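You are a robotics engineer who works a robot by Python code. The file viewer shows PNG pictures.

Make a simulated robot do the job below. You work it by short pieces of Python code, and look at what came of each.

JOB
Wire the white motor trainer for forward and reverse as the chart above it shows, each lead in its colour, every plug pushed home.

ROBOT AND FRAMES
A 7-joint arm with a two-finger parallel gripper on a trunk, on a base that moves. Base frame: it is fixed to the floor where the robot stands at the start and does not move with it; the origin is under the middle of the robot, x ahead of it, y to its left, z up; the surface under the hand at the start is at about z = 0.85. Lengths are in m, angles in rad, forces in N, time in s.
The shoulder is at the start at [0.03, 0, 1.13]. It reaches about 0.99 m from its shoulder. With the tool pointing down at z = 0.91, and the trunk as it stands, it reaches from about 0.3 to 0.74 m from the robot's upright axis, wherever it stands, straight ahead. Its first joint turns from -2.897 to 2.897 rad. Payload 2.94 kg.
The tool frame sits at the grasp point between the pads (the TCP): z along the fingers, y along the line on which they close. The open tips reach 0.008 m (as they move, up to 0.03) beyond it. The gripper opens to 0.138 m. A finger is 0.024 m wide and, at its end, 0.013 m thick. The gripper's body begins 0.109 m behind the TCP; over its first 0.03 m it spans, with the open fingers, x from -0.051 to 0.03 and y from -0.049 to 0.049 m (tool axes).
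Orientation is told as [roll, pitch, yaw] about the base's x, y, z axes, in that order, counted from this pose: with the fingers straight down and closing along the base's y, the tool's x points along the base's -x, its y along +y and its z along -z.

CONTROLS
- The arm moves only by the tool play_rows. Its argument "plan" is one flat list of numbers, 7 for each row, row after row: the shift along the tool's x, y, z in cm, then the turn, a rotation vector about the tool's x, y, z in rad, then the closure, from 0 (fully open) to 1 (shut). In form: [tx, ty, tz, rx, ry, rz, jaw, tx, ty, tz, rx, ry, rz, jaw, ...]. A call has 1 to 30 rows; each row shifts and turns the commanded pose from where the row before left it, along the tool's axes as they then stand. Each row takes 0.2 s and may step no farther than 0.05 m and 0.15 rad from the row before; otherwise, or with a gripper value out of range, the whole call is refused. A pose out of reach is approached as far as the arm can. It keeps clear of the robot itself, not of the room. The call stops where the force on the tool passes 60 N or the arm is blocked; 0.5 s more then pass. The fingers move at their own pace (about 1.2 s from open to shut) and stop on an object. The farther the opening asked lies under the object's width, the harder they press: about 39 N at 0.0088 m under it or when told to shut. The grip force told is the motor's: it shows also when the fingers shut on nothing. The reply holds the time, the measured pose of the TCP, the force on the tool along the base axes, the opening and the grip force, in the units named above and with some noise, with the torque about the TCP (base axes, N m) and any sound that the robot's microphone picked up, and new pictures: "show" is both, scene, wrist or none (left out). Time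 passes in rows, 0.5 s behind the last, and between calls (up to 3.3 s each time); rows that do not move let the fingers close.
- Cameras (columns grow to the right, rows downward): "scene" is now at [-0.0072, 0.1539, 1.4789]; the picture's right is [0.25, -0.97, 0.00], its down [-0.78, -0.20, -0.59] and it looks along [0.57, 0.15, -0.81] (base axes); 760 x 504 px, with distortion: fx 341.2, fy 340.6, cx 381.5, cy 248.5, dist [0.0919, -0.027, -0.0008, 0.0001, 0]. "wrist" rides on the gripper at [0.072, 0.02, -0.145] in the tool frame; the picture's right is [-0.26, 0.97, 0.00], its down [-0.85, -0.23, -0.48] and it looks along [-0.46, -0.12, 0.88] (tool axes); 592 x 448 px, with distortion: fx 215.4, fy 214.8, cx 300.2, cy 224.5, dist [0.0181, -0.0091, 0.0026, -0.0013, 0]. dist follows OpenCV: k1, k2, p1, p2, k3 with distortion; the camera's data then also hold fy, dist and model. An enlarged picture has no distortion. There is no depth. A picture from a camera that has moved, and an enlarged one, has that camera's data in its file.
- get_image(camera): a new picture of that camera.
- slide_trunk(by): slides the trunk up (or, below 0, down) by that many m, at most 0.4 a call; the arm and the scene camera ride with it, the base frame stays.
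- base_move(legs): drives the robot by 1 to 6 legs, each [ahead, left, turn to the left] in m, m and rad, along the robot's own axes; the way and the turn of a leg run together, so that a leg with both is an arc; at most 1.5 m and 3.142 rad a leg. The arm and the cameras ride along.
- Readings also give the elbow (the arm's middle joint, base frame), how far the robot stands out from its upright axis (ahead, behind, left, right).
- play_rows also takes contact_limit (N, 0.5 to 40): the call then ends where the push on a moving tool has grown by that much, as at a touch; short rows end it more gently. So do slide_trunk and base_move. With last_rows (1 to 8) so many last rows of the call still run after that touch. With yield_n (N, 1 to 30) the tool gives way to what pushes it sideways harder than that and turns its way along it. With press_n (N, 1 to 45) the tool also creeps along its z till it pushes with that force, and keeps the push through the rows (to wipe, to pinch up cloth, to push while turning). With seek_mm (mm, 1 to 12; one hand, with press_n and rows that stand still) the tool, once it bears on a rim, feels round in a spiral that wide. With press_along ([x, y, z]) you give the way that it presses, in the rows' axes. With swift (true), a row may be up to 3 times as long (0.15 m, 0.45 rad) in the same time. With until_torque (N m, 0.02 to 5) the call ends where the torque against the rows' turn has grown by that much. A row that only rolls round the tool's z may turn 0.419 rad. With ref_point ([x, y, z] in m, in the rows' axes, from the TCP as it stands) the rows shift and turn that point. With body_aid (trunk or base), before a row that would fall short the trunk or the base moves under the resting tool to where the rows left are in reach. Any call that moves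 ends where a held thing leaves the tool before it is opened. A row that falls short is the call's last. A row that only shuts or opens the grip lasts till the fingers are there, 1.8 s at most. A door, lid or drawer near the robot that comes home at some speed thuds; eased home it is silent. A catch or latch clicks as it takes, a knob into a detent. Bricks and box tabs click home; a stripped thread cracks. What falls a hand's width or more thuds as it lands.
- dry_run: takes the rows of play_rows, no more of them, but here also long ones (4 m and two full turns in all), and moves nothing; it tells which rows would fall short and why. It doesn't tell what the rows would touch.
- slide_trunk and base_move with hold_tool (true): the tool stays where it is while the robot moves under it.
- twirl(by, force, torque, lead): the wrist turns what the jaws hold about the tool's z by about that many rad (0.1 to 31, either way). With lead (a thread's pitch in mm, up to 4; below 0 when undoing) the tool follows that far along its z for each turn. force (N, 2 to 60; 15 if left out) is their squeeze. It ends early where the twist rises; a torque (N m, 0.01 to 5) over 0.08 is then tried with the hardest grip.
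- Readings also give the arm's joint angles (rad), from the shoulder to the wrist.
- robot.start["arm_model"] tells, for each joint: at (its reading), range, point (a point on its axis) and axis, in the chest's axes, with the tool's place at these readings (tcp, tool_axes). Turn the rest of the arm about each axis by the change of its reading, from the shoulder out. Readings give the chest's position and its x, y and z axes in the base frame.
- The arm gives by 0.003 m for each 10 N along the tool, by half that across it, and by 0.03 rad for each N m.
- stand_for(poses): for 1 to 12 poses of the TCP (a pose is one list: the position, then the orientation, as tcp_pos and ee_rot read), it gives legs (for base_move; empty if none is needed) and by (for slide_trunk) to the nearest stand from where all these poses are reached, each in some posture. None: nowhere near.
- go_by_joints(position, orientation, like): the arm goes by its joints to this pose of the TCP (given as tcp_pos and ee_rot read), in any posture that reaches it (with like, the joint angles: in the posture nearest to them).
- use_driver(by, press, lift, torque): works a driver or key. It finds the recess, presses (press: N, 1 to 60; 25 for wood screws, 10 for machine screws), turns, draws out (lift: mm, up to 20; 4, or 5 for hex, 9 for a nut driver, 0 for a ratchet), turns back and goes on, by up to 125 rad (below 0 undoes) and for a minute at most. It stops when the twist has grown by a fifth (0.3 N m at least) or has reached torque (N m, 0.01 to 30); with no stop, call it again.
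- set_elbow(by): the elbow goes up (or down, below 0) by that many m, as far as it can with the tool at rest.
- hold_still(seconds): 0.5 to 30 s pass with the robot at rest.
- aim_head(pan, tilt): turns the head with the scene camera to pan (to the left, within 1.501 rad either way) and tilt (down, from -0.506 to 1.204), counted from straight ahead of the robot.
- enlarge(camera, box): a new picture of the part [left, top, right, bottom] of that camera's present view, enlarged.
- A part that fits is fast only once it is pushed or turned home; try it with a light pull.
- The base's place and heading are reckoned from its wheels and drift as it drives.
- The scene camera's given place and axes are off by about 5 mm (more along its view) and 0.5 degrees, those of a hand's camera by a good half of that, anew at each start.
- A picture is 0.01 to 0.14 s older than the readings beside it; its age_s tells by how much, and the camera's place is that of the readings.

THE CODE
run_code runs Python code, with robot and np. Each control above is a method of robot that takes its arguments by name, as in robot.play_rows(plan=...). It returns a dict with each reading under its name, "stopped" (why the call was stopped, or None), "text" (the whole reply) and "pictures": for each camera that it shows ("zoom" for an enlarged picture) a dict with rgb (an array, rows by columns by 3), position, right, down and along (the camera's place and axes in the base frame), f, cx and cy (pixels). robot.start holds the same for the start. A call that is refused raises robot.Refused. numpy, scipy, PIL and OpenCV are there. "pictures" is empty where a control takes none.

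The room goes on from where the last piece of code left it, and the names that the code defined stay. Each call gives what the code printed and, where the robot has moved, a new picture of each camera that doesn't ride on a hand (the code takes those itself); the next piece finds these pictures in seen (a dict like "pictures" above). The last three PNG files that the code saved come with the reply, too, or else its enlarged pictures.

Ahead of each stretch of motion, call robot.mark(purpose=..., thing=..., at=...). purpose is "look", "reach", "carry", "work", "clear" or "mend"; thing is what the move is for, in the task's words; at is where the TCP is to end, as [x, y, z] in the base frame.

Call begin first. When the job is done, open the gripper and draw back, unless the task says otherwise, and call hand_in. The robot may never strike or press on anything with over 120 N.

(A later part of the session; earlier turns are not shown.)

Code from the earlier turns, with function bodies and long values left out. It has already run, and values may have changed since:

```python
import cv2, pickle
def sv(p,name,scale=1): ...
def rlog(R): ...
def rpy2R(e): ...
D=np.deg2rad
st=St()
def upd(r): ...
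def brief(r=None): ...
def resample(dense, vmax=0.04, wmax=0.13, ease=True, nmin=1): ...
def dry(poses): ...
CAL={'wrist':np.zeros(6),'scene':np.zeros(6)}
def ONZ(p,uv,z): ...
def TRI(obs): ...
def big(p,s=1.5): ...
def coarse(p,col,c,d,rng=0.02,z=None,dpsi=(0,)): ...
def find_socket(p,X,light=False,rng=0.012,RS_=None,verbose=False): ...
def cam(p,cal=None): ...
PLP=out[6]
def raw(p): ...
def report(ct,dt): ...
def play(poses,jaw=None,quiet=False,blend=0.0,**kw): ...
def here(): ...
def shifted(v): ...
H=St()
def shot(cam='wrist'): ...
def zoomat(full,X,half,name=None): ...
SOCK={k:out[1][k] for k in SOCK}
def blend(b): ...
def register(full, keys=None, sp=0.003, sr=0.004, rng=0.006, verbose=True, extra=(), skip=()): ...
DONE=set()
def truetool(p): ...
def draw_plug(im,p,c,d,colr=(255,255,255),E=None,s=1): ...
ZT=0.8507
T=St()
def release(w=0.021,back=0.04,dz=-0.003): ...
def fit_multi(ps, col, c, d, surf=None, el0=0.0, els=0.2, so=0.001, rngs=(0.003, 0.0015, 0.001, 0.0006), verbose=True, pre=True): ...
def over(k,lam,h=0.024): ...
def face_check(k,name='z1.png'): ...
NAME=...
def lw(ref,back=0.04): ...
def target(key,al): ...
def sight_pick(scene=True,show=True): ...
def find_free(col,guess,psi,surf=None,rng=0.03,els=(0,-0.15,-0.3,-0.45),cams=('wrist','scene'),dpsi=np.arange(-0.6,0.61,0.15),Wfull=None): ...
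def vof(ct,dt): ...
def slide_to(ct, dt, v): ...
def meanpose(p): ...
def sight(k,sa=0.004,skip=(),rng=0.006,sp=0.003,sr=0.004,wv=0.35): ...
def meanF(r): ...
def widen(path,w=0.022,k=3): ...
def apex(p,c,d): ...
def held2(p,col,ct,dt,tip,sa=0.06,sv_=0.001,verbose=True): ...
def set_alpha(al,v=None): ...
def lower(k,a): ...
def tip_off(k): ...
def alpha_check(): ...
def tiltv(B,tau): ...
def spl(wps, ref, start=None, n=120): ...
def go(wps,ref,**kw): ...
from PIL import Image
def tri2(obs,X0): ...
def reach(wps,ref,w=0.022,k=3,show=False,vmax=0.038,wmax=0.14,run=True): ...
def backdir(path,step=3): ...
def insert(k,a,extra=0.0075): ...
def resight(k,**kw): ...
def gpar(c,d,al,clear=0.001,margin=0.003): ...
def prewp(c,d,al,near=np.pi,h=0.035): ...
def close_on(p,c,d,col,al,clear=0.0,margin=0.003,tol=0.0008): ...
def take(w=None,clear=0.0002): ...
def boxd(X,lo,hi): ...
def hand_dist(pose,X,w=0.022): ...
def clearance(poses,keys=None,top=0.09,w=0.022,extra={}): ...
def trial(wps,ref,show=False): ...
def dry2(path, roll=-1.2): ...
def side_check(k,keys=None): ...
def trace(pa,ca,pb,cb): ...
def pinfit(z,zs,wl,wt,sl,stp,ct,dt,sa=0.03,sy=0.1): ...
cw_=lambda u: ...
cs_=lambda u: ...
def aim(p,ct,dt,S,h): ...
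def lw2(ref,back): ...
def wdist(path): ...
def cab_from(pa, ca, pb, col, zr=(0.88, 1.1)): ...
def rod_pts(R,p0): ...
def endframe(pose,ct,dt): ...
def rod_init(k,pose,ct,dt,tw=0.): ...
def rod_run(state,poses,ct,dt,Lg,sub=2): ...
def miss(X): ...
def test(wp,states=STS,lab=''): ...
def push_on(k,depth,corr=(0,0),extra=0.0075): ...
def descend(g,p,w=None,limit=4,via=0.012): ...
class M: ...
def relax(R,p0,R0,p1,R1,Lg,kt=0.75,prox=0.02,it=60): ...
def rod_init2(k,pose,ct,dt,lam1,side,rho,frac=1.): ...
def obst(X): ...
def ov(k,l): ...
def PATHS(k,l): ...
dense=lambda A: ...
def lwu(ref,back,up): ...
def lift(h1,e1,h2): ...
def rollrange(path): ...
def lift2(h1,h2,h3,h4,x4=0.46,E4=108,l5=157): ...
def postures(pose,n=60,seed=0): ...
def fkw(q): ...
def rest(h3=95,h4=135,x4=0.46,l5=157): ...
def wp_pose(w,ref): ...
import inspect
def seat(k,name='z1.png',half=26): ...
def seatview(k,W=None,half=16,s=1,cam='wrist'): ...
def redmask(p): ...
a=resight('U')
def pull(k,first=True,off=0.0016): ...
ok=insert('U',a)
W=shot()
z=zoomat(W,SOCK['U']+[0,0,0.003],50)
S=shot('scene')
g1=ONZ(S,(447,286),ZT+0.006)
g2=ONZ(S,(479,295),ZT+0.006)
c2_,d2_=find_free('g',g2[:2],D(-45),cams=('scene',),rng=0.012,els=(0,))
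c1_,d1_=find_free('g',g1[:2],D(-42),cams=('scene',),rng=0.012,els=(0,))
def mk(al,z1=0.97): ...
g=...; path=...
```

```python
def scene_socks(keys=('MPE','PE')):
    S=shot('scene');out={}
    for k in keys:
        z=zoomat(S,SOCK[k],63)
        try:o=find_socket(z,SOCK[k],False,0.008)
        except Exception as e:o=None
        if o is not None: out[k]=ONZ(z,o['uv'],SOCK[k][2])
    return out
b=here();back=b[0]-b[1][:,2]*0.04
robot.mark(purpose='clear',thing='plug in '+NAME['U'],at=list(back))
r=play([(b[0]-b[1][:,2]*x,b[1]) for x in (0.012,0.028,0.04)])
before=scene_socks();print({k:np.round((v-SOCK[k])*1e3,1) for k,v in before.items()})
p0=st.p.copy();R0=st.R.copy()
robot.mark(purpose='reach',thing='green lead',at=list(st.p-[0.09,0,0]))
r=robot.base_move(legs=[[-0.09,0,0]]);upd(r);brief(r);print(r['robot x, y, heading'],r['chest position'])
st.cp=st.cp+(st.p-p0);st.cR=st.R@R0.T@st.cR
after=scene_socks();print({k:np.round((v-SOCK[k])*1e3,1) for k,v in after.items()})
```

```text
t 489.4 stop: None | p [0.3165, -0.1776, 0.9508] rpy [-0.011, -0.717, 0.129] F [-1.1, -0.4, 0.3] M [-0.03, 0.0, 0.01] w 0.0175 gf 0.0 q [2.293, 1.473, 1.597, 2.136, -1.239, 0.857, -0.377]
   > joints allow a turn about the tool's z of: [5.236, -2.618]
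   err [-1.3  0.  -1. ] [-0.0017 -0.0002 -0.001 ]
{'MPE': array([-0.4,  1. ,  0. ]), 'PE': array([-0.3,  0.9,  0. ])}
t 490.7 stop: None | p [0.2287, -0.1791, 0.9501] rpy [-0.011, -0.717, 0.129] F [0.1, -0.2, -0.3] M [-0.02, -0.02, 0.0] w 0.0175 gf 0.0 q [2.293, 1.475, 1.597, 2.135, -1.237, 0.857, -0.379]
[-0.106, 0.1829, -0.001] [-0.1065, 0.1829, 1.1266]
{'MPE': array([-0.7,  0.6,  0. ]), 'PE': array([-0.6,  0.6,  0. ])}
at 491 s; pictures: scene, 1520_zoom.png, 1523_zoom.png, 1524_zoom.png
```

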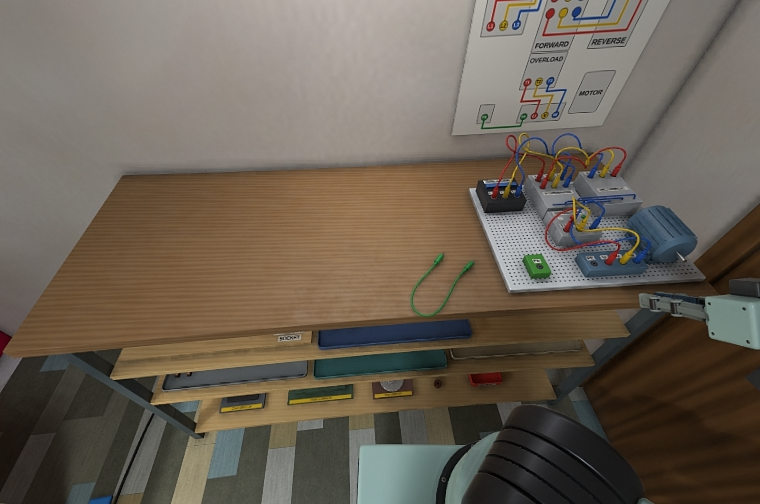

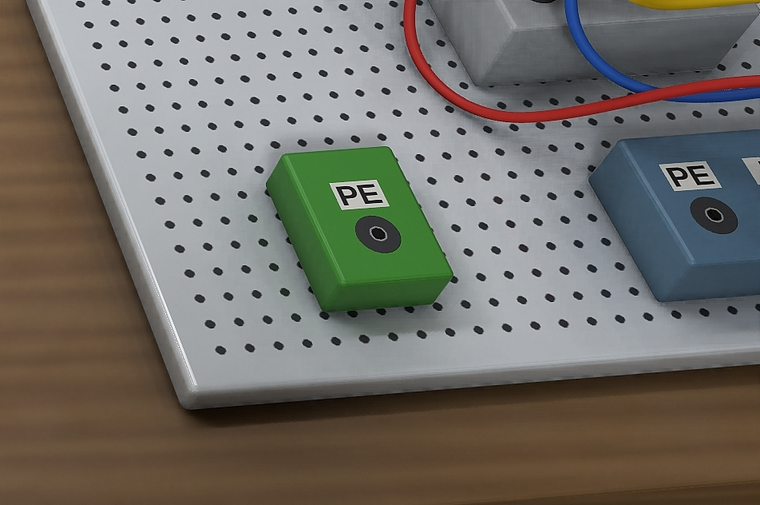

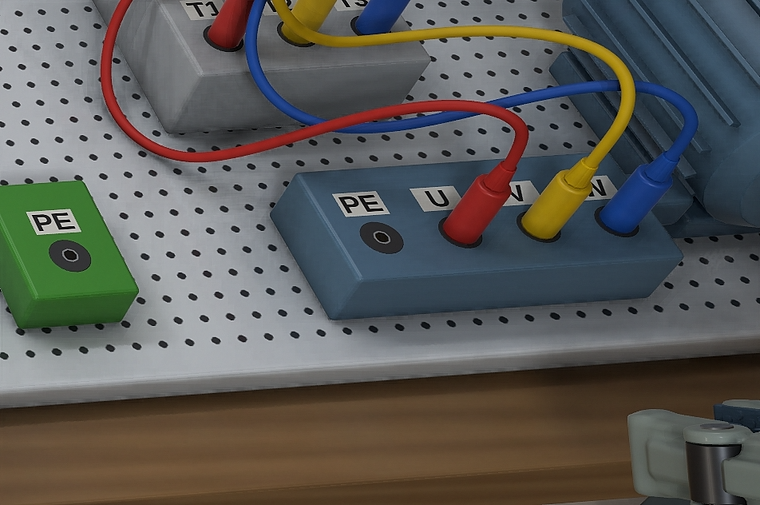

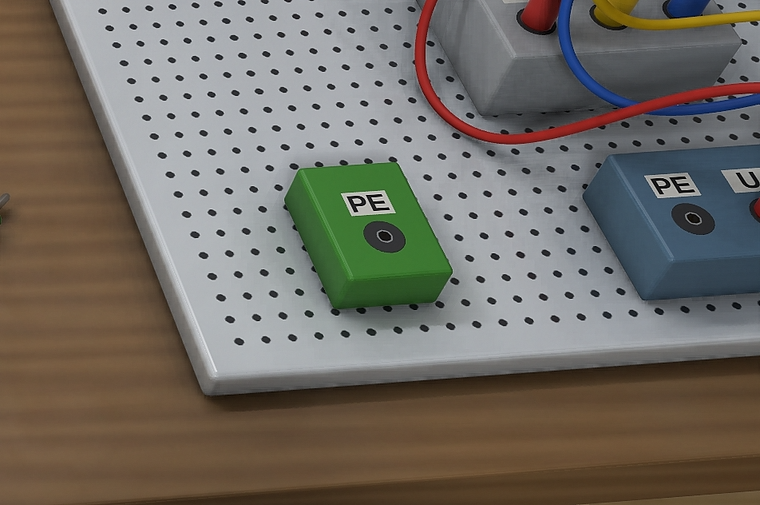

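```python
st.chest_sh=np.array([-0.077,0.183,1.13])
T.yaw=0;T.roll=0
ref=target('G1',44);pw=prewp(T.c,T.d,T.al,near=D(325),h=0.035)
w0=lw(ref,0);print(np.round(w0,3),np.round(pw,3))
wps=[[0.30,-0.10,0.945,D(212),D(115)],[0.36,0.02,0.955,D(255),D(90)],[0.405,0.13,0.93,D(300),D(63)],pw]
path=trial(wps,ref,show=True);print(wdist(path));print(dry2(path));print(rollrange(path));clearance(path,top=0.09,w=0.02)
g=gpar(T.c,T.d,T.al,0.0005);dry(path+[g])
```

```text
[ 0.267 -0.172  0.94   3.352  3.001] [ 0.414  0.174  0.892  5.667  0.759 -0.     0.   ]
rows 25 
[ 2.51  2.    1.52  2.03 -0.88  0.78 -1.22] e0.0000 elb [-0.32 -0.04  0.98] wr [-0.028 -0.231  1.013]
[ 2.38  1.64  1.52  2.08 -0.88  0.72 -1.  ] e0.0000 elb [-0.31 -0.09  1.1 ] wr [ 0.012 -0.225  1.094]
[ 2.22  1.32  1.51  2.06 -0.82  0.76 -0.86] e0.0000 elb [-0.26 -0.12  1.21] wr [ 0.075 -0.213  1.162]
[ 2.01  1.06  1.46  1.99 -0.74  0.86 -0.8 ] e0.0000 elb [-0.18 -0.12  1.3 ] wr [ 0.155 -0.186  1.213]
[ 1.76  0.88  1.37  1.92 -0.69  0.96 -0.83] e0.0000 elb [-0.1  -0.1   1.35] wr [ 0.236 -0.139  1.243]
[ 1.53  0.78  1.29  1.87 -0.66  1.05 -0.93] e0.0000 elb [-0.03 -0.08  1.37] wr [ 0.298 -0.082  1.258]
[ 1.31  0.71  1.21  1.84 -0.67  1.1  -1.04] e0.0000 elb [ 0.02 -0.05  1.39] wr [ 0.344 -0.015  1.265]
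[ 1.09  0.64  1.11  1.84 -0.72  1.11 -1.11] e0.0000 elb [ 0.06 -0.01  1.41] wr [0.371 0.063 1.264]
[ 0.87  0.58  1.01  1.89 -0.81  1.07 -1.15] e0.0000 elb [0.08 0.04 1.42] wr [0.377 0.142 1.252]
[ 0.65  0.53  0.89  1.97 -0.94  1.   -1.14] e0.0000 elb [0.1  0.08 1.43] wr [0.36  0.213 1.229]
[ 0.42  0.48  0.75  2.1  -1.15  0.89 -1.04] e0.0000 elb [0.1  0.13 1.43] wr [0.322 0.267 1.196]
[ 0.18  0.47  0.57  2.26 -1.53  0.83 -0.76] e0.0000 elb [0.11 0.17 1.43] wr [0.269 0.299 1.147]
[ 0.02  0.53  0.45  2.38 -1.88  0.89 -0.46] e0.0000 elb [0.13 0.19 1.42] wr [0.227 0.307 1.102]
[-0.04  0.52  0.38  2.38 -1.88  0.86 -0.45] e0.0000 elb [0.13 0.2  1.42] wr [0.227 0.307 1.102]
dry: every row is in reach
[0.43 0.42 0.42 0.42 0.43 0.44 0.45 0.46 0.47 0.47 0.48 0.49 0.49 0.49 0.49 0.48 0.47 0.46 0.45 0.43 0.41 0.39 0.36 0.34 0.32]
(25, 'every row is in reach')
['>3.6', (1.68, ' joint 7 at its end (1')]
clear {}
dry: every row is in reach
at 491 s; pictures: scene
```

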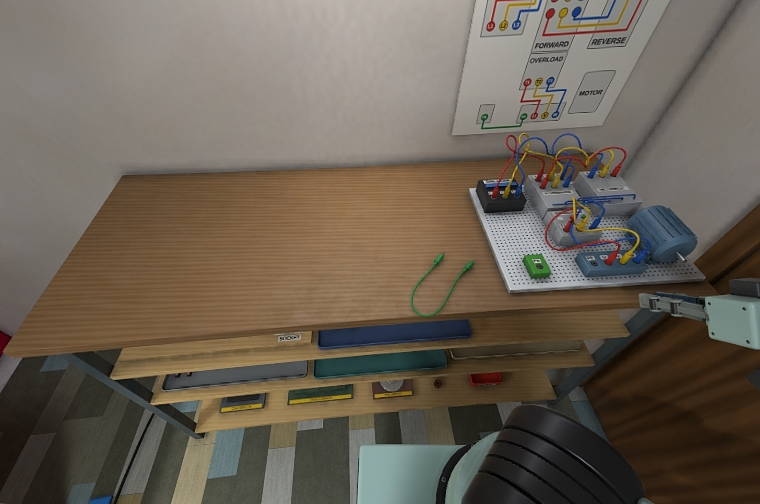

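```python
import types
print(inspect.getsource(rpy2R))
mine=set('a_ z W S g cr dr cg dg zs wp wi sp_ CB RED ref dn cn pw wps path za c d sc c1 d1 cgg a b w0 z0 j al0 ok g1 g2 Rot mk pp back before after p0 R0 el im ims best uv f n k hh col al dz dx Wp r seat seatview redmask c2 d2 c3 d3'.split())
import dis
def gl(code):
    s={i.argval for i in dis.get_instructions(code) if i.opname=='LOAD_GLOBAL'}
    for c_ in code.co_consts:
        if isinstance(c_,types.CodeType): s|=gl(c_)
    return s
for nm,fn in list(globals().items()):
    if isinstance(fn,types.FunctionType) and fn.__globals__ is globals():
        u=gl(fn.__code__)&mine
        if u:print(nm,u)
```

```text
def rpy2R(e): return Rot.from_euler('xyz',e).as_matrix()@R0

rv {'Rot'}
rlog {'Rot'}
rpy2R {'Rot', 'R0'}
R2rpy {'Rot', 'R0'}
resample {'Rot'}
at 491 s; pictures: none, as the robot has not moved
```

```python
R0=np.diag([-1.,1.,-1.])
W=shot();print(np.round(W['tR'],3));print(np.round(rpy2R(st.r['ee_rot']),3))
upd(st.r);st.cR=b[1].copy();print(np.round(st.cp-st.p,4),np.round(rlog(st.R@st.cR.T),4),st.tilt)
ref=target('G1',44);pw=prewp(T.c,T.d,T.al,near=D(325),h=0.035)
w0=lw(ref,0);print(np.round(w0,3),np.round(pw,3))
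wps=[[0.30,-0.10,0.935,D(212),D(115)],[0.36,0.02,0.95,D(255),D(90)],[0.405,0.13,0.93,D(300),D(63)],pw]
path=trial(wps,ref,show=True);print(wdist(path));print(dry2(path));print(rollrange(path));clearance(path,top=0.09,w=0.02)
g=gpar(T.c,T.d,T.al,0.0005);dry(path+[g])
```

```text
[[-0.747 -0.121  0.653]
 [-0.096  0.993  0.074]
 [-0.657 -0.007 -0.753]]
[[-0.748 -0.121  0.653]
 [-0.097  0.993  0.074]
 [-0.657 -0.008 -0.754]]
[ 0.0013 -0.      0.001 ] [-0.0017 -0.0002 -0.001 ] [0. 0.]
[ 0.251 -0.177  0.918  3.264  2.288] [ 0.414  0.174  0.892  5.667  0.759 -0.     0.   ]
rows 21 
[ 2.23  1.33  1.54  2.1  -1.09  0.8  -0.47] e0.0000 elb [-0.27 -0.11  1.21] wr [ 0.073 -0.199  1.168]
[ 2.02  1.16  1.51  2.01 -0.91  0.91 -0.63] e0.0000 elb [-0.19 -0.13  1.27] wr [ 0.151 -0.184  1.204]
[ 1.8   1.01  1.45  1.93 -0.81  1.   -0.76] e0.0000 elb [-0.11 -0.12  1.31] wr [ 0.227 -0.148  1.231]
[ 1.58  0.89  1.37  1.87 -0.75  1.08 -0.88] e0.0000 elb [-0.04 -0.1   1.35] wr [ 0.292 -0.092  1.249]
[ 1.35  0.78  1.27  1.84 -0.74  1.12 -0.99] e0.0000 elb [ 0.01 -0.06  1.37] wr [ 0.342 -0.021  1.26 ]
[ 1.12  0.69  1.17  1.85 -0.78  1.13 -1.07] e0.0000 elb [ 0.06 -0.02  1.39] wr [0.371 0.059 1.26 ]
[ 0.9   0.62  1.06  1.89 -0.85  1.1  -1.12] e0.0000 elb [0.09 0.03 1.41] wr [0.377 0.139 1.249]
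[ 0.68  0.56  0.94  1.97 -0.97  1.02 -1.12] e0.0000 elb [0.1  0.07 1.42] wr [0.361 0.211 1.228]
[ 0.46  0.49  0.79  2.1  -1.17  0.92 -1.03] e0.0000 elb [0.11 0.12 1.43] wr [0.322 0.266 1.197]
[ 0.21  0.48  0.61  2.26 -1.53  0.85 -0.76] e0.0000 elb [0.12 0.16 1.43] wr [0.269 0.299 1.148]
[ 0.04  0.54  0.48  2.38 -1.88  0.91 -0.46] e0.0000 elb [0.13 0.19 1.42] wr [0.227 0.307 1.102]
[-0.02  0.52  0.41  2.38 -1.88  0.87 -0.45] e0.0000 elb [0.13 0.2  1.42] wr [0.227 0.307 1.102]
dry: every row is in reach
[0.41 0.43 0.44 0.45 0.46 0.47 0.48 0.48 0.49 0.49 0.49 0.48 0.47 0.46 0.45 0.43 0.41 0.39 0.36 0.34 0.32]
(21, 'every row is in reach')
['>3.6', '>3.6']
clear {}
dry: every row is in reach
at 491 s; pictures: scene
```

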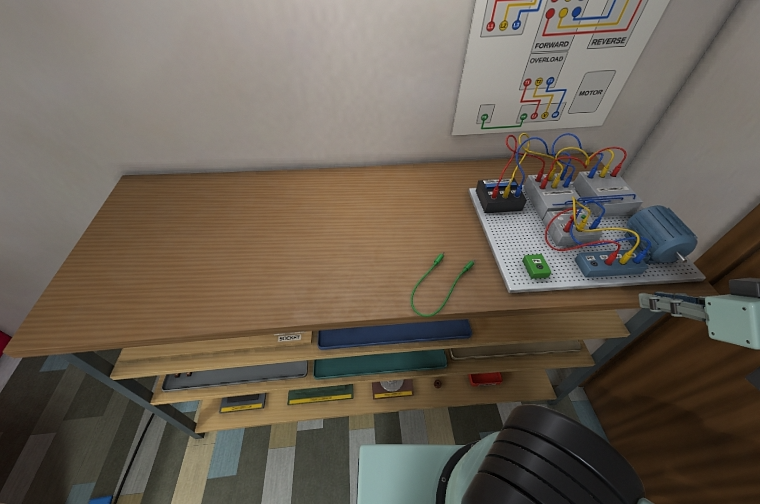

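```python
robot.mark(purpose='reach',thing='green lead, first plug',at=list(g[0]))
r=reach(wps,ref,w=0.022)
sight_pick()
```

```text
rows 22
dry: every row is in reach
t 495.7 stop: None | p [0.3866, 0.1945, 0.914] rpy [-0.001, 0.814, 2.523] F [0.1, 0.2, 0.2] M [-0.02, -0.04, -0.01] w 0.0217 gf 0.1 q [0.621, 1.018, 1.19, 2.375, -2.03, 1.503, -0.707]
   > joints allow a turn about the tool's z of: [4.014, -2.443]
   err [-1.2  1.3 -0.5] [-0.0009 -0.0025 -0.0021]
coarse [0.4 1.1 0. ] 0.84
plug [0.4158 0.1751 0.8565] psi -34.9 el -0.0 low 0.8505 [(47, 0.32)] off [[-0.0, 0.0, -1.8]]
at 496 s; pictures: scene, z1.png, w.png
```

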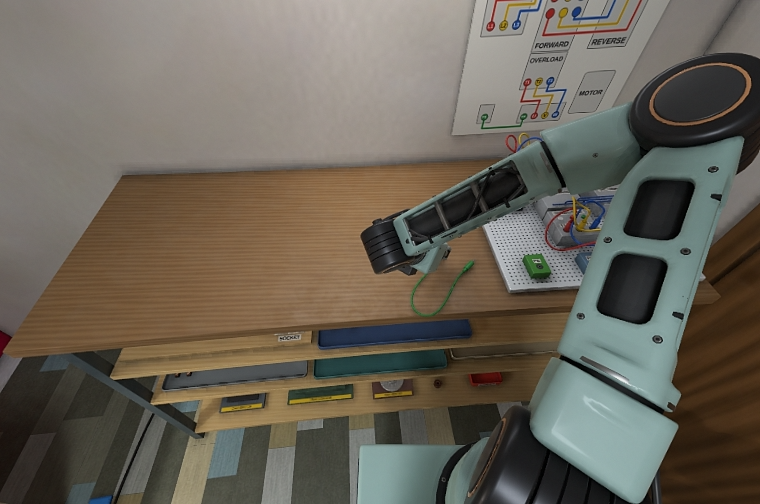

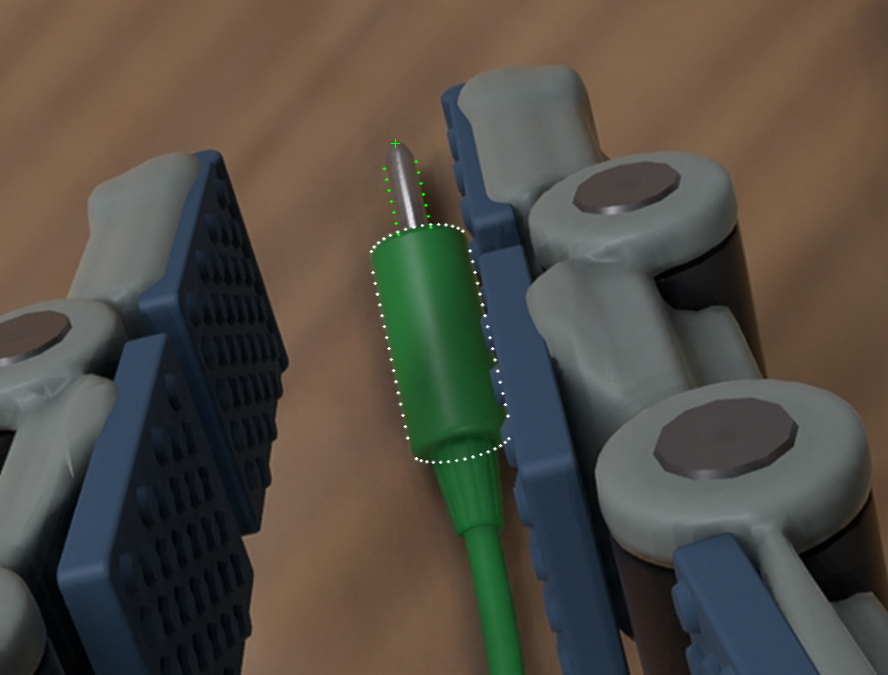

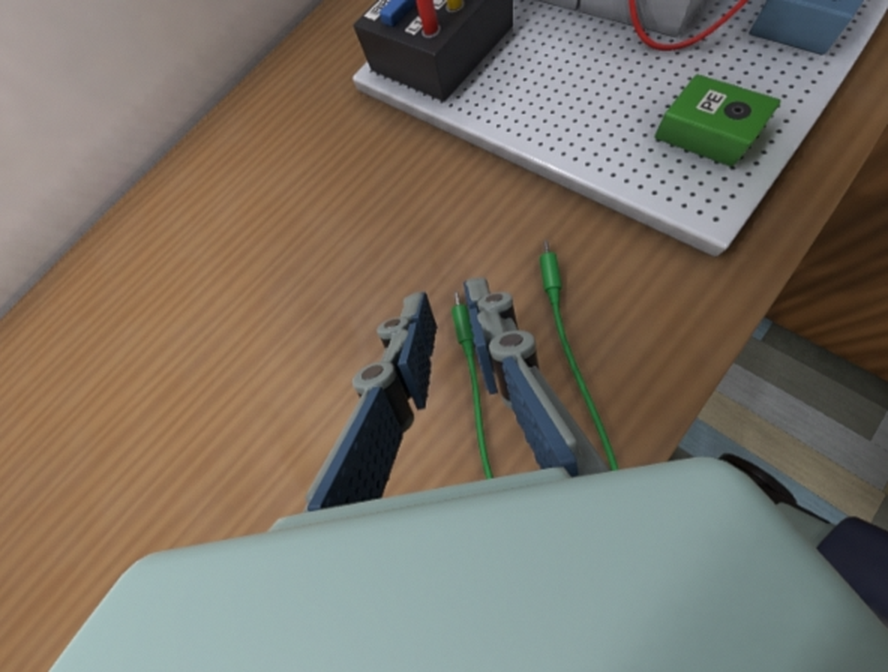

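```python
zb_=zoomat(T.W,PLP['G2'][0]-PLP['G2'][1]*0.01,40)
c_,d_,sc=coarse(zb_,'g',*PLP['G2'],0.008,PLP['G2'][0][2]);c_,d_=fit_multi([zb_],'g',c_,d_,ZT,els=0.01,el0=0)
print(np.round((c_-PLP['G2'][0])*1e3,1))
print(truetool(T.za)[0],T.za['tp'],meanpose(T.za),st.r['tcp_pos'],st.cp)
```

```text
plug [0.3933 0.1063 0.8566] psi -43.3 el -0.0 low 0.8506 [(48, 0.17)] off [[-0.0, 0.0, -1.4]]
[ 1.2  0.5 -1.6]
[0.3877 0.1965 0.9144] [0.3877 0.1965 0.9144] [0.3871 0.1955 0.9142] [0.3866, 0.1945, 0.914] [0.3878 0.1932 0.9145]
at 496 s; pictures: 1546_zoom.png
```

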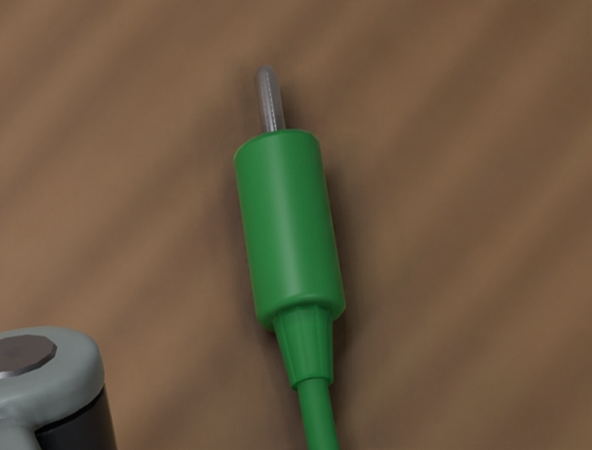

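```python
o_=cam(T.za)[0];u_=T.c1-o_;T.c1=T.c1+u_*((ZT+0.0057-T.c1[2])/u_[2]);print(T.c1)
T.g=gpar(T.c1,T.d1,T.al,0.0005)
ok=take(clear=0.0005);print(ok)
if ok: alpha_check()
```

```text
[0.4151 0.1754 0.8564]
t 497.7 stop: None | p [0.3886, 0.193, 0.8793] rpy [0.005, 0.806, 2.536] F [0.1, -1.0, -0.1] M [0.01, 0.02, 0.01] w 0.0217 gf 0.1 q [0.588, 1.086, 1.1, 2.36, -2.117, 1.501, -0.672]
   > joints allow a turn about the tool's z of: [4.014, -2.618]
   err [-0.3  2.5 -0.5] [-0.005  -0.0037 -0.0014]
plug [0.4157 0.1752 0.8572] psi -35.0 el -0.0 low 0.8512 [(48, 0.34)]
tool c [ 5.2484 -0.1937 38.8035] alpha 43.8 dy 0.001 | axis over C1 5.7 face past C2 2.4
trim [-0.4  0.5  0.2]
t 498.4 stop: None | p [0.3886, 0.1929, 0.8793] rpy [-0.003, 0.802, 2.528] F [-0.5, -1.5, -0.3] M [-0.02, 0.01, 0.03] w 0.0119 gf 38.9 q [0.595, 1.084, 1.103, 2.363, -2.119, 1.492, -0.672]
   > mean force: [-0.23, -0.3, -0.26]
   > joints allow a turn about the tool's z of: [4.014, -2.618]
   err [-0.3  2.4 -0.5] [ 0.0018 -0.0036 -0.0036]
held n 24 moved [ 1.39  0.2  -3.85] tool c [ 6.6412  0.196  34.9549] alpha 43.8 dy -0.033 | axis over C1 9.3 face past C2 0.6
held n 24 moved [ 0.19  0.09 -0.49] tool c [ 6.8272  0.2814 34.4695] alpha 43.8 dy -0.031 | axis over C1 9.8 face past C2 0.4
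v by size 9.8 by height 6.6 -> 6.5
True
apex 13.9 grad 0.81 alpha 43.8 -> 44.4
at 498 s; pictures: scene, z1.png
```

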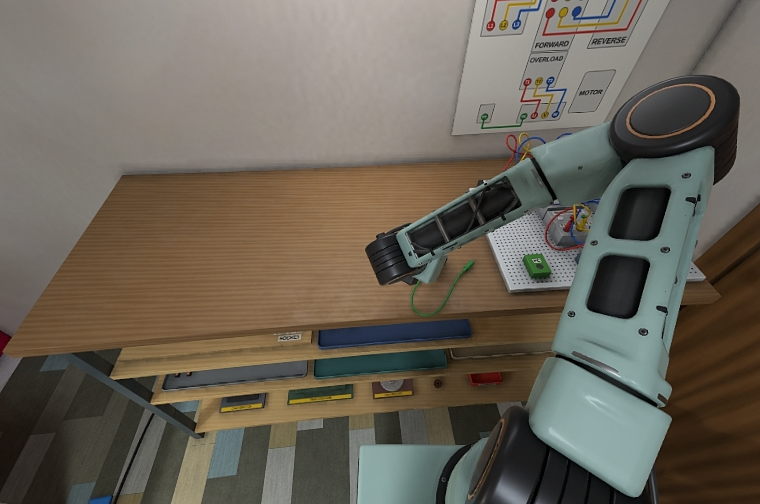

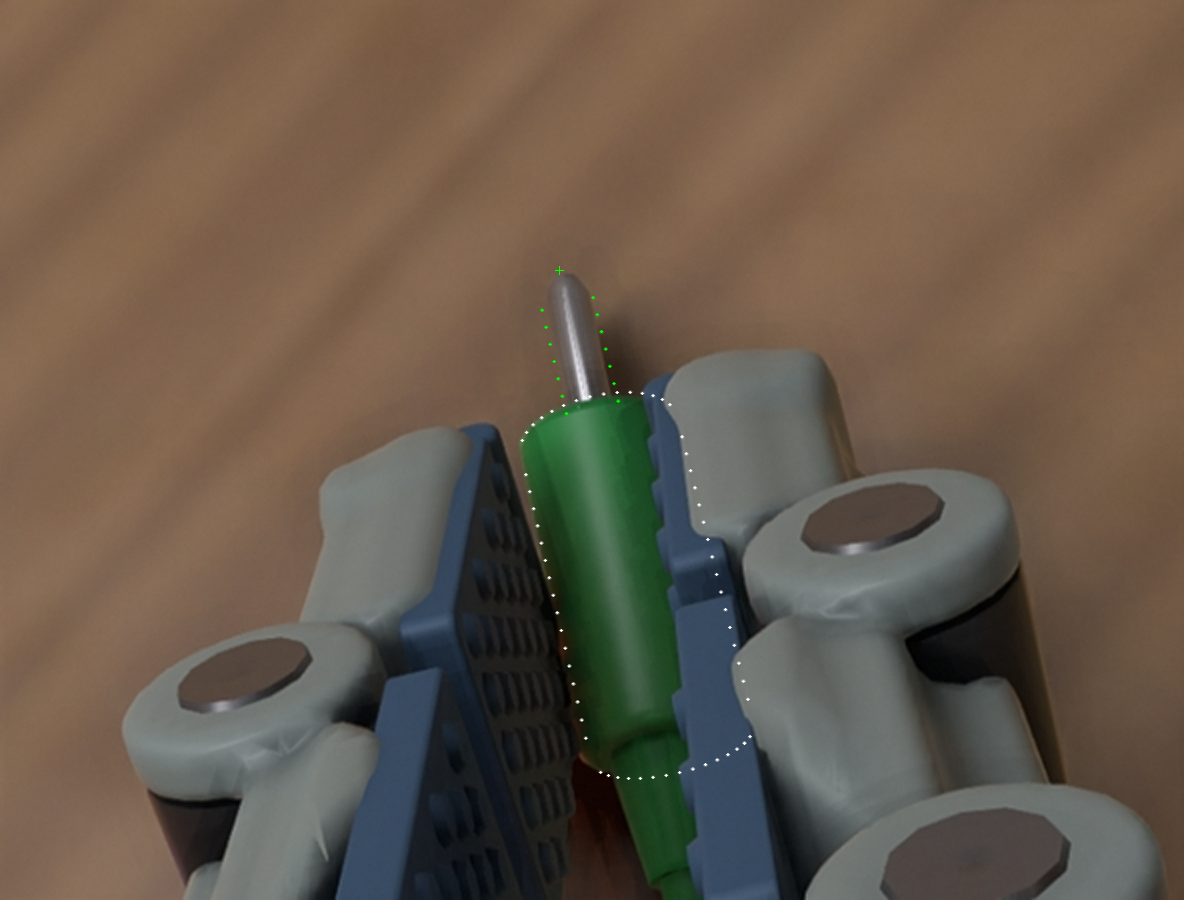

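```python
p=H.pic;tp,tR=truetool(p);tip,A,g_=apex(p,tp+tR@H.ct,tR@H.dt);print(tip,A,g_)
ct0=np.array([5.25,0.05,38.7])*1e-3;dt0=np.array([np.sin(D(43.8)),0.0,np.cos(D(43.8))])
im=draw_plug(big(p,2),p,tp+tR@ct0,tR@dt0,s=2);sv(im,'z1.png');report(ct0,dt0);report(H.ct,H.dt)
```

```text
[279.7784 136.5674] 0.013899999999999964 0.80641735
tool c [ 5.25  0.05 38.7 ] alpha 43.8 dy 0.000 | axis over C1 5.7 face past C2 2.3
tool c [ 5.5944 -0.0838 37.9382] alpha 43.8 dy -0.031 | axis over C1 6.5 face past C2 2.0
at 498 s; pictures: z1.png
```

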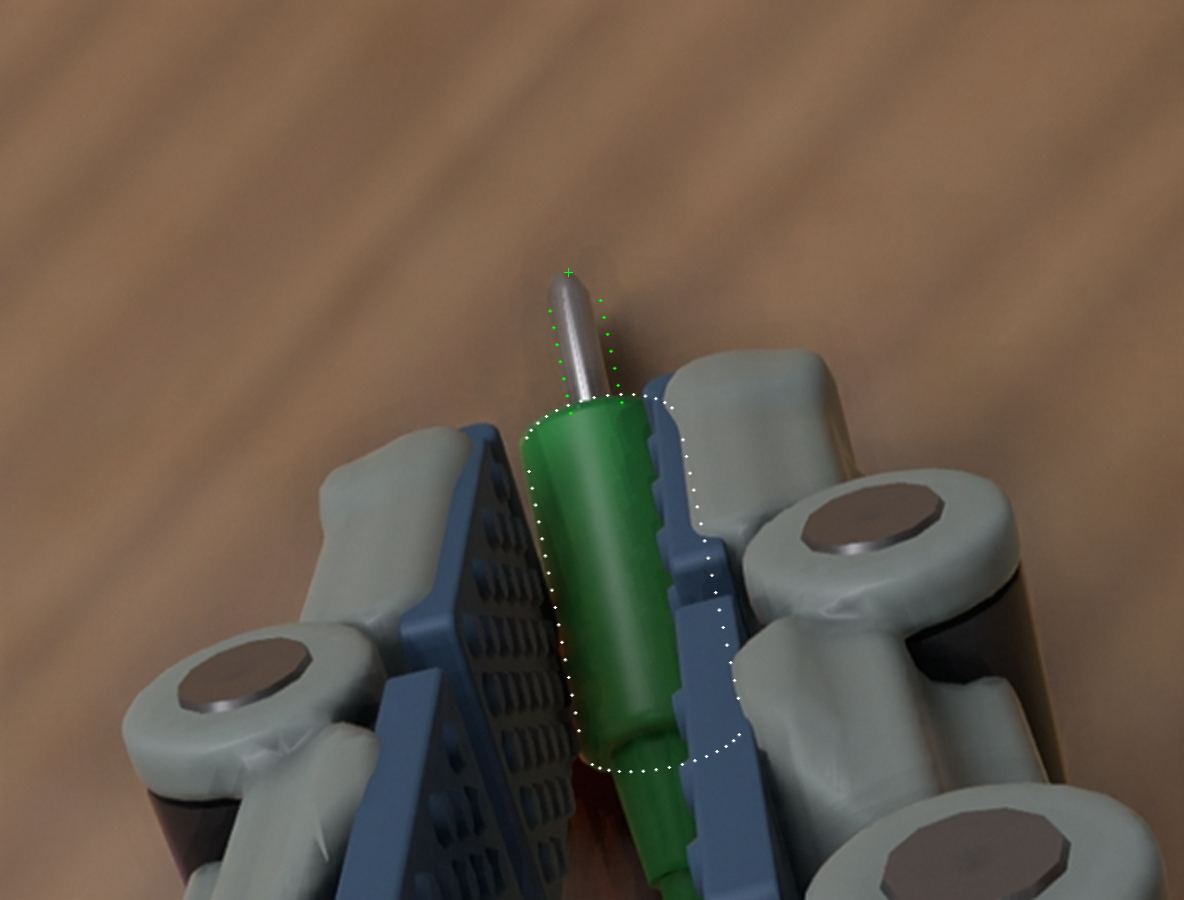

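```python
H.ct=np.array([5.27,-0.05,38.65])*1e-3;H.dt=dt0.copy();H.al=D(43.8);blend(0.5);E_=np.pi/2+H.al
w0=lw(H.ct,0);print(np.round(w0,3))
wps=[[0.412,0.177,0.895,D(321),D(49)],[0.405,0.165,0.99,D(285),D(73),*tiltv(105,3)],[0.385,0.14,1.10,D(232),D(106),*tiltv(105,13)],[0.36,0.115,1.19,D(185),E_-D(2),*tiltv(105,24)]]
path=trial(wps,H.ct,show=True);print(wdist(path));backdir(path);print(dry2(path));print(rollrange(path))
```

```text
[0.415 0.174 0.856 5.675 0.77 ]
rows 21 
[ 0.56  0.91  1.08  2.34 -1.97  1.34 -0.67] e0.0000 elb [0.19 0.05 1.33] wr [0.238 0.306 1.096]
[ 0.61  0.7   1.15  2.17 -1.48  1.18 -0.88] e0.0000 elb [0.14 0.07 1.39] wr [0.291 0.309 1.184]
[ 0.58  0.6   1.08  1.97 -1.11  1.18 -1.01] e0.0000 elb [0.12 0.09 1.42] wr [0.343 0.297 1.239]
[ 0.58  0.53  0.99  1.81 -0.83  1.21 -1.06] e0.0000 elb [0.11 0.1  1.43] wr [0.38  0.267 1.287]
[ 0.61  0.45  0.92  1.72 -0.59  1.23 -1.05] e0.0000 elb [0.08 0.1  1.44] wr [0.393 0.225 1.33 ]
[ 0.68  0.33  0.85  1.72 -0.37  1.18 -1.01] e0.0000 elb [0.05 0.11 1.46] wr [0.379 0.184 1.366]
[ 0.77  0.16  0.77  1.79 -0.14  1.07 -0.99] e0.0000 elb [-0.    0.14  1.48] wr [0.34  0.152 1.394]
[ 0.79 -0.04  0.65  1.92  0.1   0.94 -1.  ] e0.0000 elb [-0.05  0.19  1.49] wr [0.286 0.137 1.412]
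[ 0.73 -0.24  0.5   2.07  0.27  0.78 -0.95] e0.0000 elb [-0.11  0.23  1.48] wr [0.225 0.141 1.417]
[ 0.64 -0.42  0.4   2.24  0.31  0.58 -0.79] e0.0000 elb [-0.16  0.26  1.47] wr [0.168 0.163 1.407]
[ 0.61 -0.54  0.42  2.35  0.24  0.42 -0.58] e0.0000 elb [-0.2   0.29  1.45] wr [0.134 0.187 1.39 ]
[ 0.56 -0.53  0.38  2.35  0.16  0.41 -0.5 ] e0.0000 elb [-0.2   0.28  1.45] wr [0.134 0.187 1.39 ]
dry: every row is in reach
[0.33 0.36 0.39 0.42 0.45 0.47 0.49 0.51 0.52 0.52 0.52 0.51 0.5  0.48 0.47 0.45 0.42 0.4  0.37 0.35 0.34]
[0.414 0.176 0.875] B 144 tilt 88 tool z [ 0.56 -0.41 -0.72]
[0.408 0.173 0.948] B 125 tilt 74 tool z [ 0.28 -0.42 -0.86]
[0.404 0.164 0.995] B 103 tilt 63 tool z [ 0.07 -0.32 -0.95]
[0.397 0.154 1.043] B 83 tilt 52 tool z [ 0.03 -0.14 -0.99]
[0.388 0.143 1.087] B 69 tilt 40 tool z [ 0.16 -0.01 -0.99]
[0.378 0.132 1.13 ] B 67 tilt 29 tool z [ 0.4  -0.   -0.91]
[0.366 0.121 1.171] B 86 tilt 23 tool z [ 0.65 -0.13 -0.75]
[0.36  0.115 1.19 ] B 100 tilt 24 tool z [ 0.74 -0.23 -0.63]
(21, 'every row is in reach')
[(2.92, ' the arm would meet th'), '>3.6']
at 498 s; pictures: scene
```

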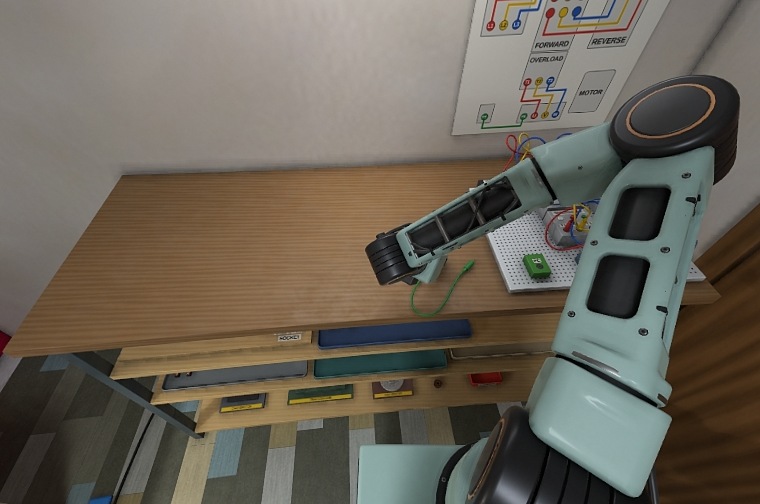

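```python
wps=[[0.412,0.177,0.895,D(321),D(49)],[0.408,0.163,0.99,D(285),D(73),*tiltv(105,3)],[0.395,0.135,1.10,D(232),D(106),*tiltv(105,13)],[0.375,0.105,1.19,D(185),E_-D(2),*tiltv(105,24)]]
robot.mark(purpose='carry',thing='green lead plug to '+NAME['MPE'],at=list(SOCK['MPE']+[-0.023,-0.002,0.055]))
r=go(wps,H.ct,vmax=0.03,wmax=0.13)
W=shot();S=shot('scene');sv(W,'w.png',2)
```

```text
rows 24
dry: every row is in reach
t 503.7 stop: None | p [0.3502, 0.116, 1.2186] rpy [-0.558, -0.718, 0.464] F [0.0, -0.4, 0.3] M [-0.04, 0.01, 0.01] w 0.0119 gf 38.5 q [1.888, 0.75, 2.382, 2.313, -1.335, 1.058, 0.747]
   > joints allow a turn about the tool's z of: [2.269, -3.665]
   err [0.3 0.5 0.6] [0.0015 0.0062 0.0006]
at 504 s; pictures: scene, w.png
```

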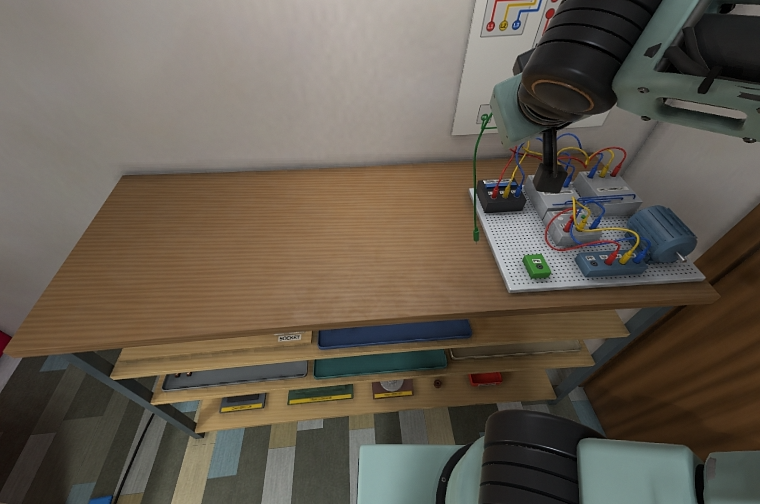

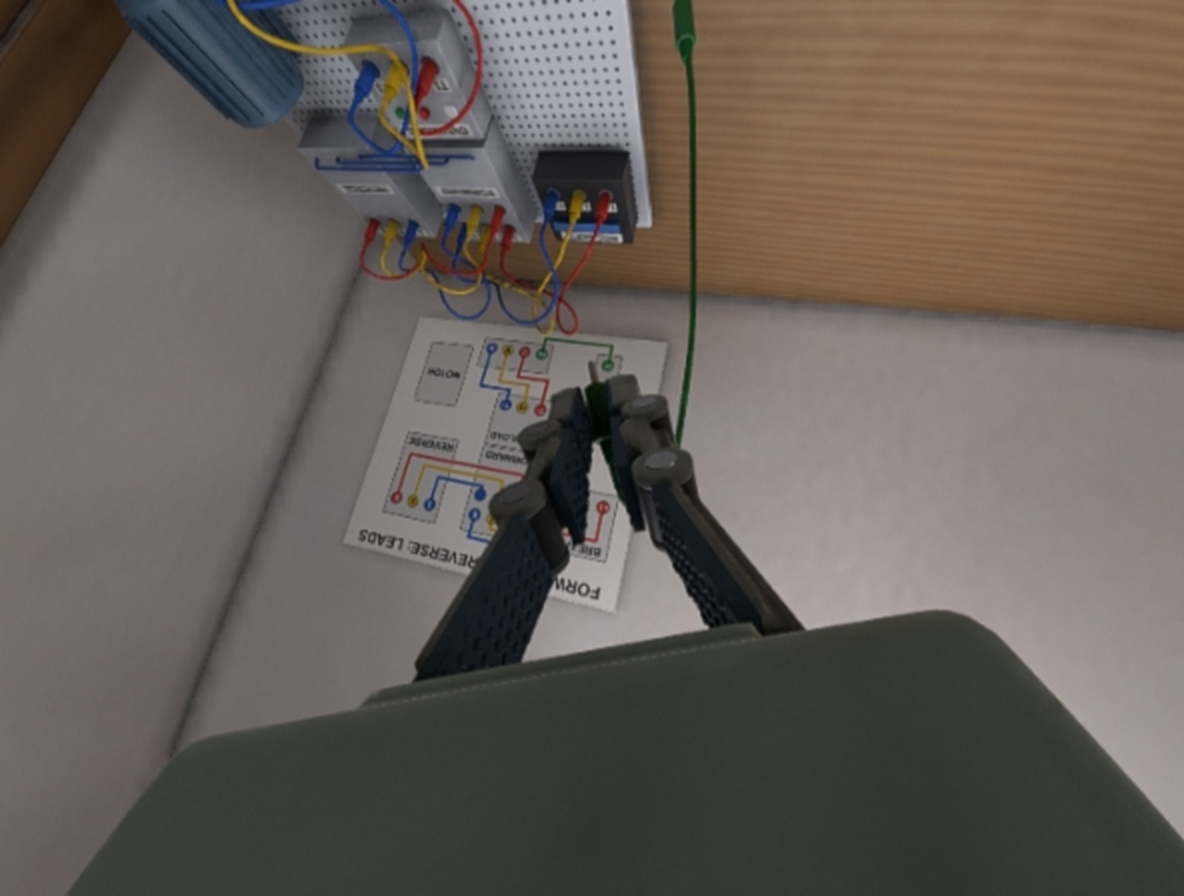

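```python
W=shot();S=shot('scene')
zs=zoomat(S,ONZ(S,(476,236),0.93),25);zw=zoomat(W,ONZ(W,(342,18),0.94),25)
sv(zs,'z1.png');sv(zw,'z2.png');print(zs['rgb'].shape,zw['rgb'].shape)
```

```text
(505, 760, 3) (450, 592, 3)
at 507 s; pictures: z1.png, z2.png
```

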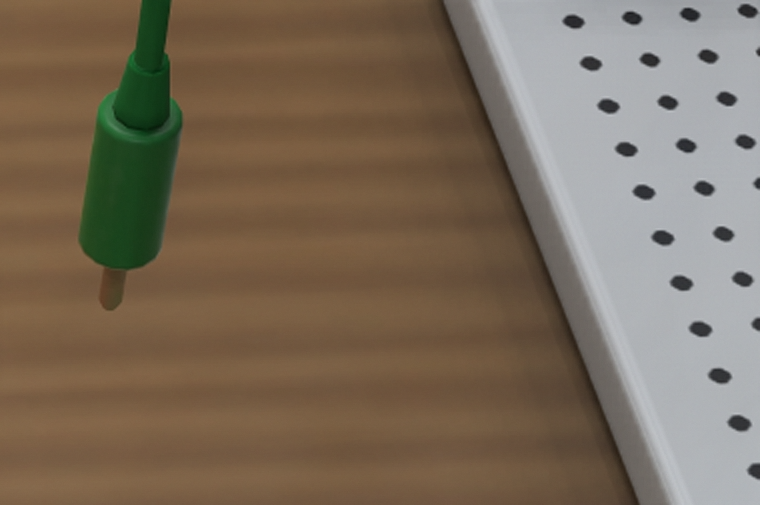

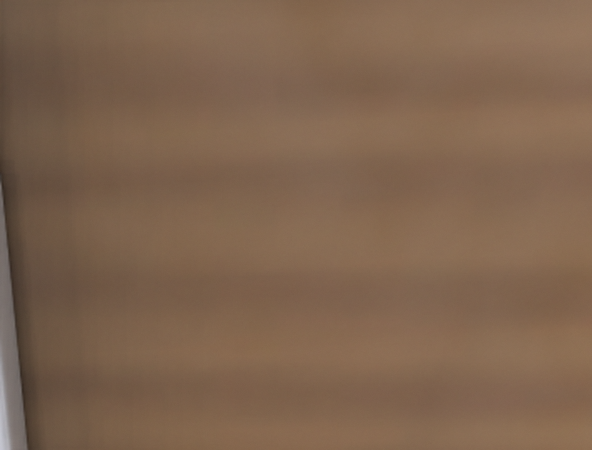

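```python
W=shot();S=shot('scene');sv(W,'w.png',2);sv(S,'z0.png',1.5)
def gm(p,box):
    a_=p['rgb'].astype(float)[box[1]:box[3],box[0]:box[2]];m=(a_[...,1]>1.35*a_[...,0])&(a_[...,1]>1.3*a_[...,2])&(a_[...,1]>40)
    m=cv2.erode(m.astype(np.uint8),np.ones((3,3),np.uint8));ys,xs=np.nonzero(m);return (xs.mean()+box[0],ys.mean()+box[1],len(xs)) if len(xs) else None
print(gm(S,(400,190,520,262)),gm(W,(280,0,480,60)))
```

```text
(np.float64(459.0), np.float64(232.3684210526316), 19) (np.float64(377.83898305084745), np.float64(24.559322033898304), 118)
at 507 s; pictures: w.png, z0.png
```

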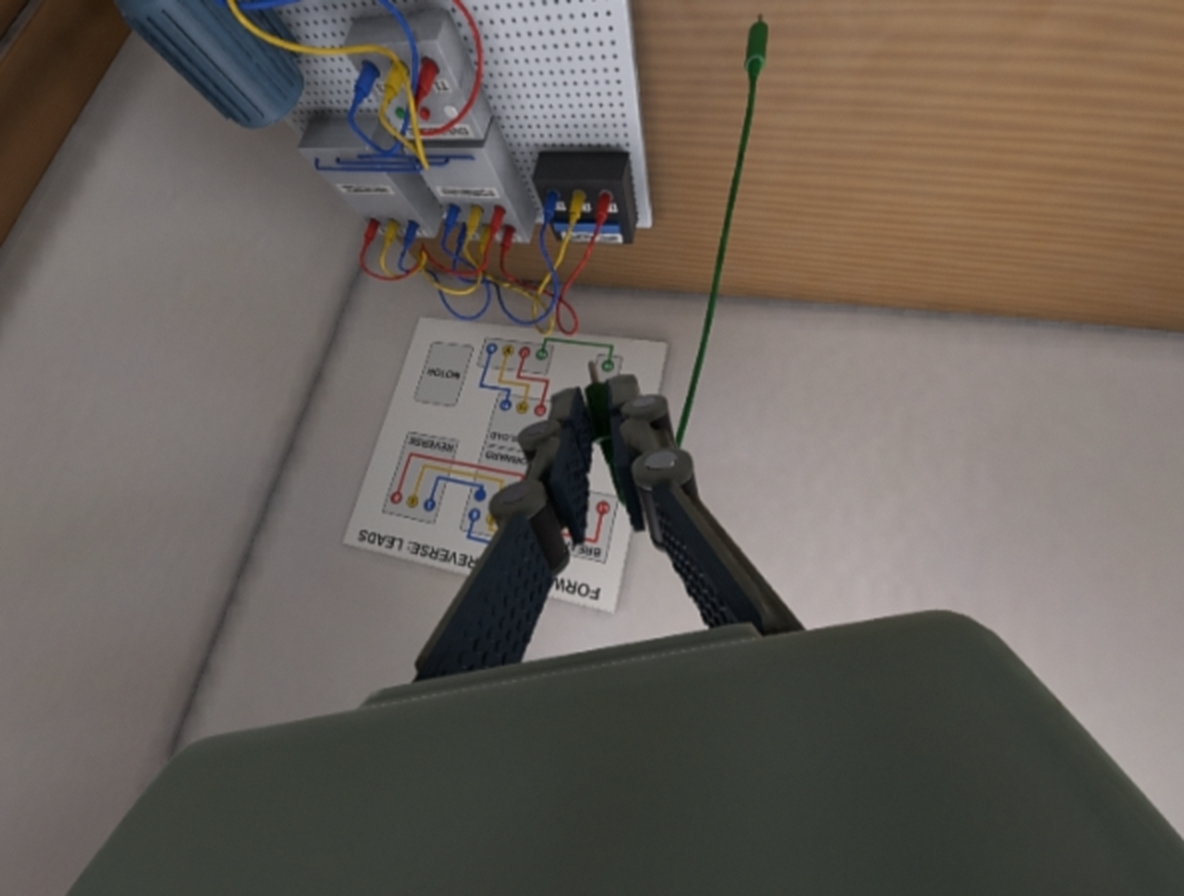

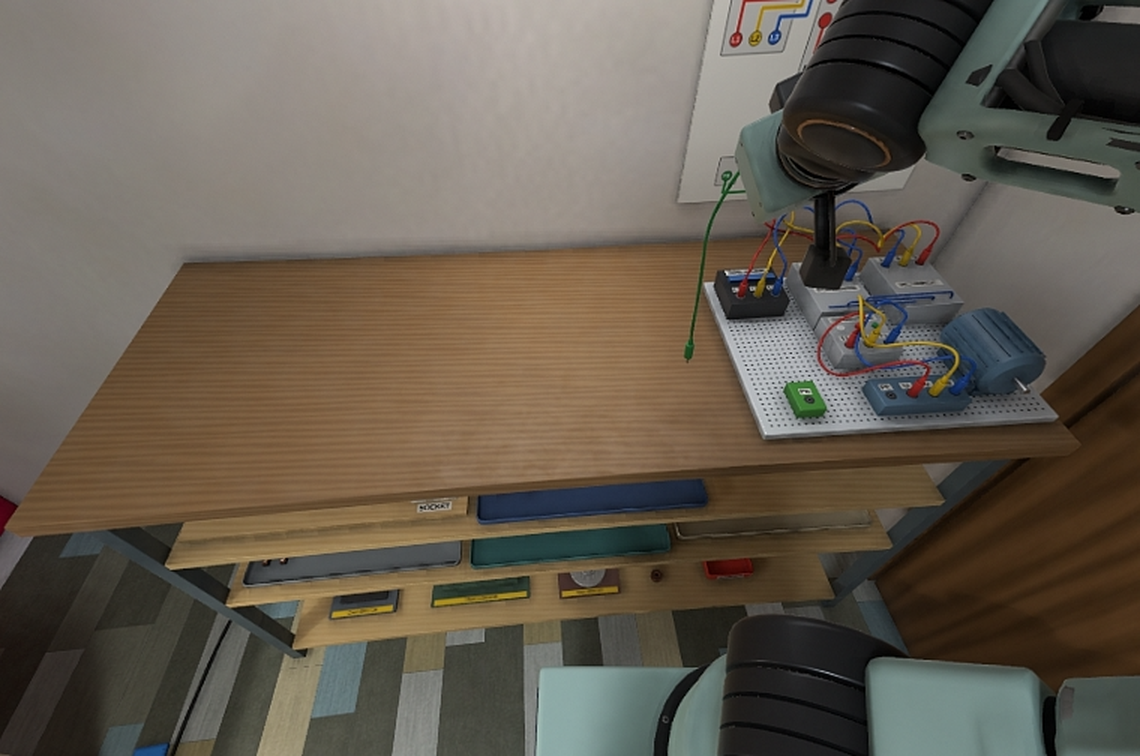

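```python
Xa=TRI([(S,(459,233.5)),(W,(378.5,22))]);Xb=TRI([(S,(476.5,235)),(W,(341.5,10))]);print(Xa,Xb)
Xm=(Xa[0]+Xb[0])/2;print('mean',Xm,'tip z',Xm[2]-0.027)
w0=lw(H.ct,0);print(np.round(w0,3))
wps=[[0.37,0.108,1.135,D(185),E_-D(2),*tiltv(105,24)],[0.362,0.075,1.085,D(185),E_-D(2),*tiltv(103,24)],[0.352,0.0,1.02,D(185),E_-D(1),*tiltv(100,20)],[0.348,-0.08,0.96,D(185),E_,*tiltv(98,10)],[0.355,-0.128,0.926,D(185),E_,*tiltv(95,2)],over('MPE',185)+[0,0]]
path=trial(wps,H.ct,show=True);print(wdist(path));print(dry2(path));print(rollrange(path));clearance(path,top=0.07,w=0.012)
```

```text
(array([0.3967, 0.1502, 0.9503]), array([0.0007, 0.0007])) (array([0.3933, 0.108 , 0.9443]), array([0.0059, 0.0059]))
mean [0.395  0.1291 0.9473] tip z 0.9202930154748635
[0.375 0.105 1.19  3.213 2.421]
rows 12 
[ 1.9   0.74  2.36  2.37 -1.39  1.01  0.82] e0.0000 elb [-0.13 -0.04  1.41] wr [0.147 0.179 1.37 ]
[ 1.9   0.75  2.21  2.53 -1.6   0.92  0.98] e0.0000 elb [-0.13 -0.04  1.4 ] wr [0.14  0.163 1.304]
[ 1.94  0.86  2.    2.55 -1.8   0.84  0.96] e0.0262 elb [-0.14 -0.07  1.37] wr [0.143 0.099 1.267]
[ 2.01  1.01  1.78  2.55 -1.92  0.73  0.8 ] e0.0030 elb [-0.17 -0.1   1.33] wr [0.132 0.033 1.22 ]
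[ 2.06  1.07  1.56  2.4  -1.79  0.51  0.51] e0.0000 elb [-0.19 -0.11  1.3 ] wr [ 0.132 -0.052  1.185]
[ 1.98  1.06  1.33  2.15 -1.18  0.35 -0.12] e0.0000 elb [-0.17 -0.12  1.3 ] wr [ 0.145 -0.144  1.151]
[ 1.94  1.05  1.27  2.09 -1.    0.32 -0.29] e0.0000 elb [-0.16 -0.12  1.3 ] wr [ 0.152 -0.162  1.142]
dry: would fall short: row 5 (row 5: joint 4 at its end (1 is at the shoulder); short by 0.039 m and 0.017 rad; another posture of the arm reaches the last pose; with body_aid the robot looks for a place from which the rows are in reach)
[0.33 0.3  0.28 0.26 0.25 0.26 0.27 0.29 0.31 0.35 0.39 0.41]
(12, 'would fall short: row 5, 6, 7 (row 5: joint 4 at its end (1 is at the shoulder); short by 0.039 m and 0.017 ra')
[(-6.32, ' joint 4 at its end (1'), (-6.32, ' joint 4 at its end (1')]
clear {'U': (7.2, 11, 'finger')}
at 507 s; pictures: scene
```

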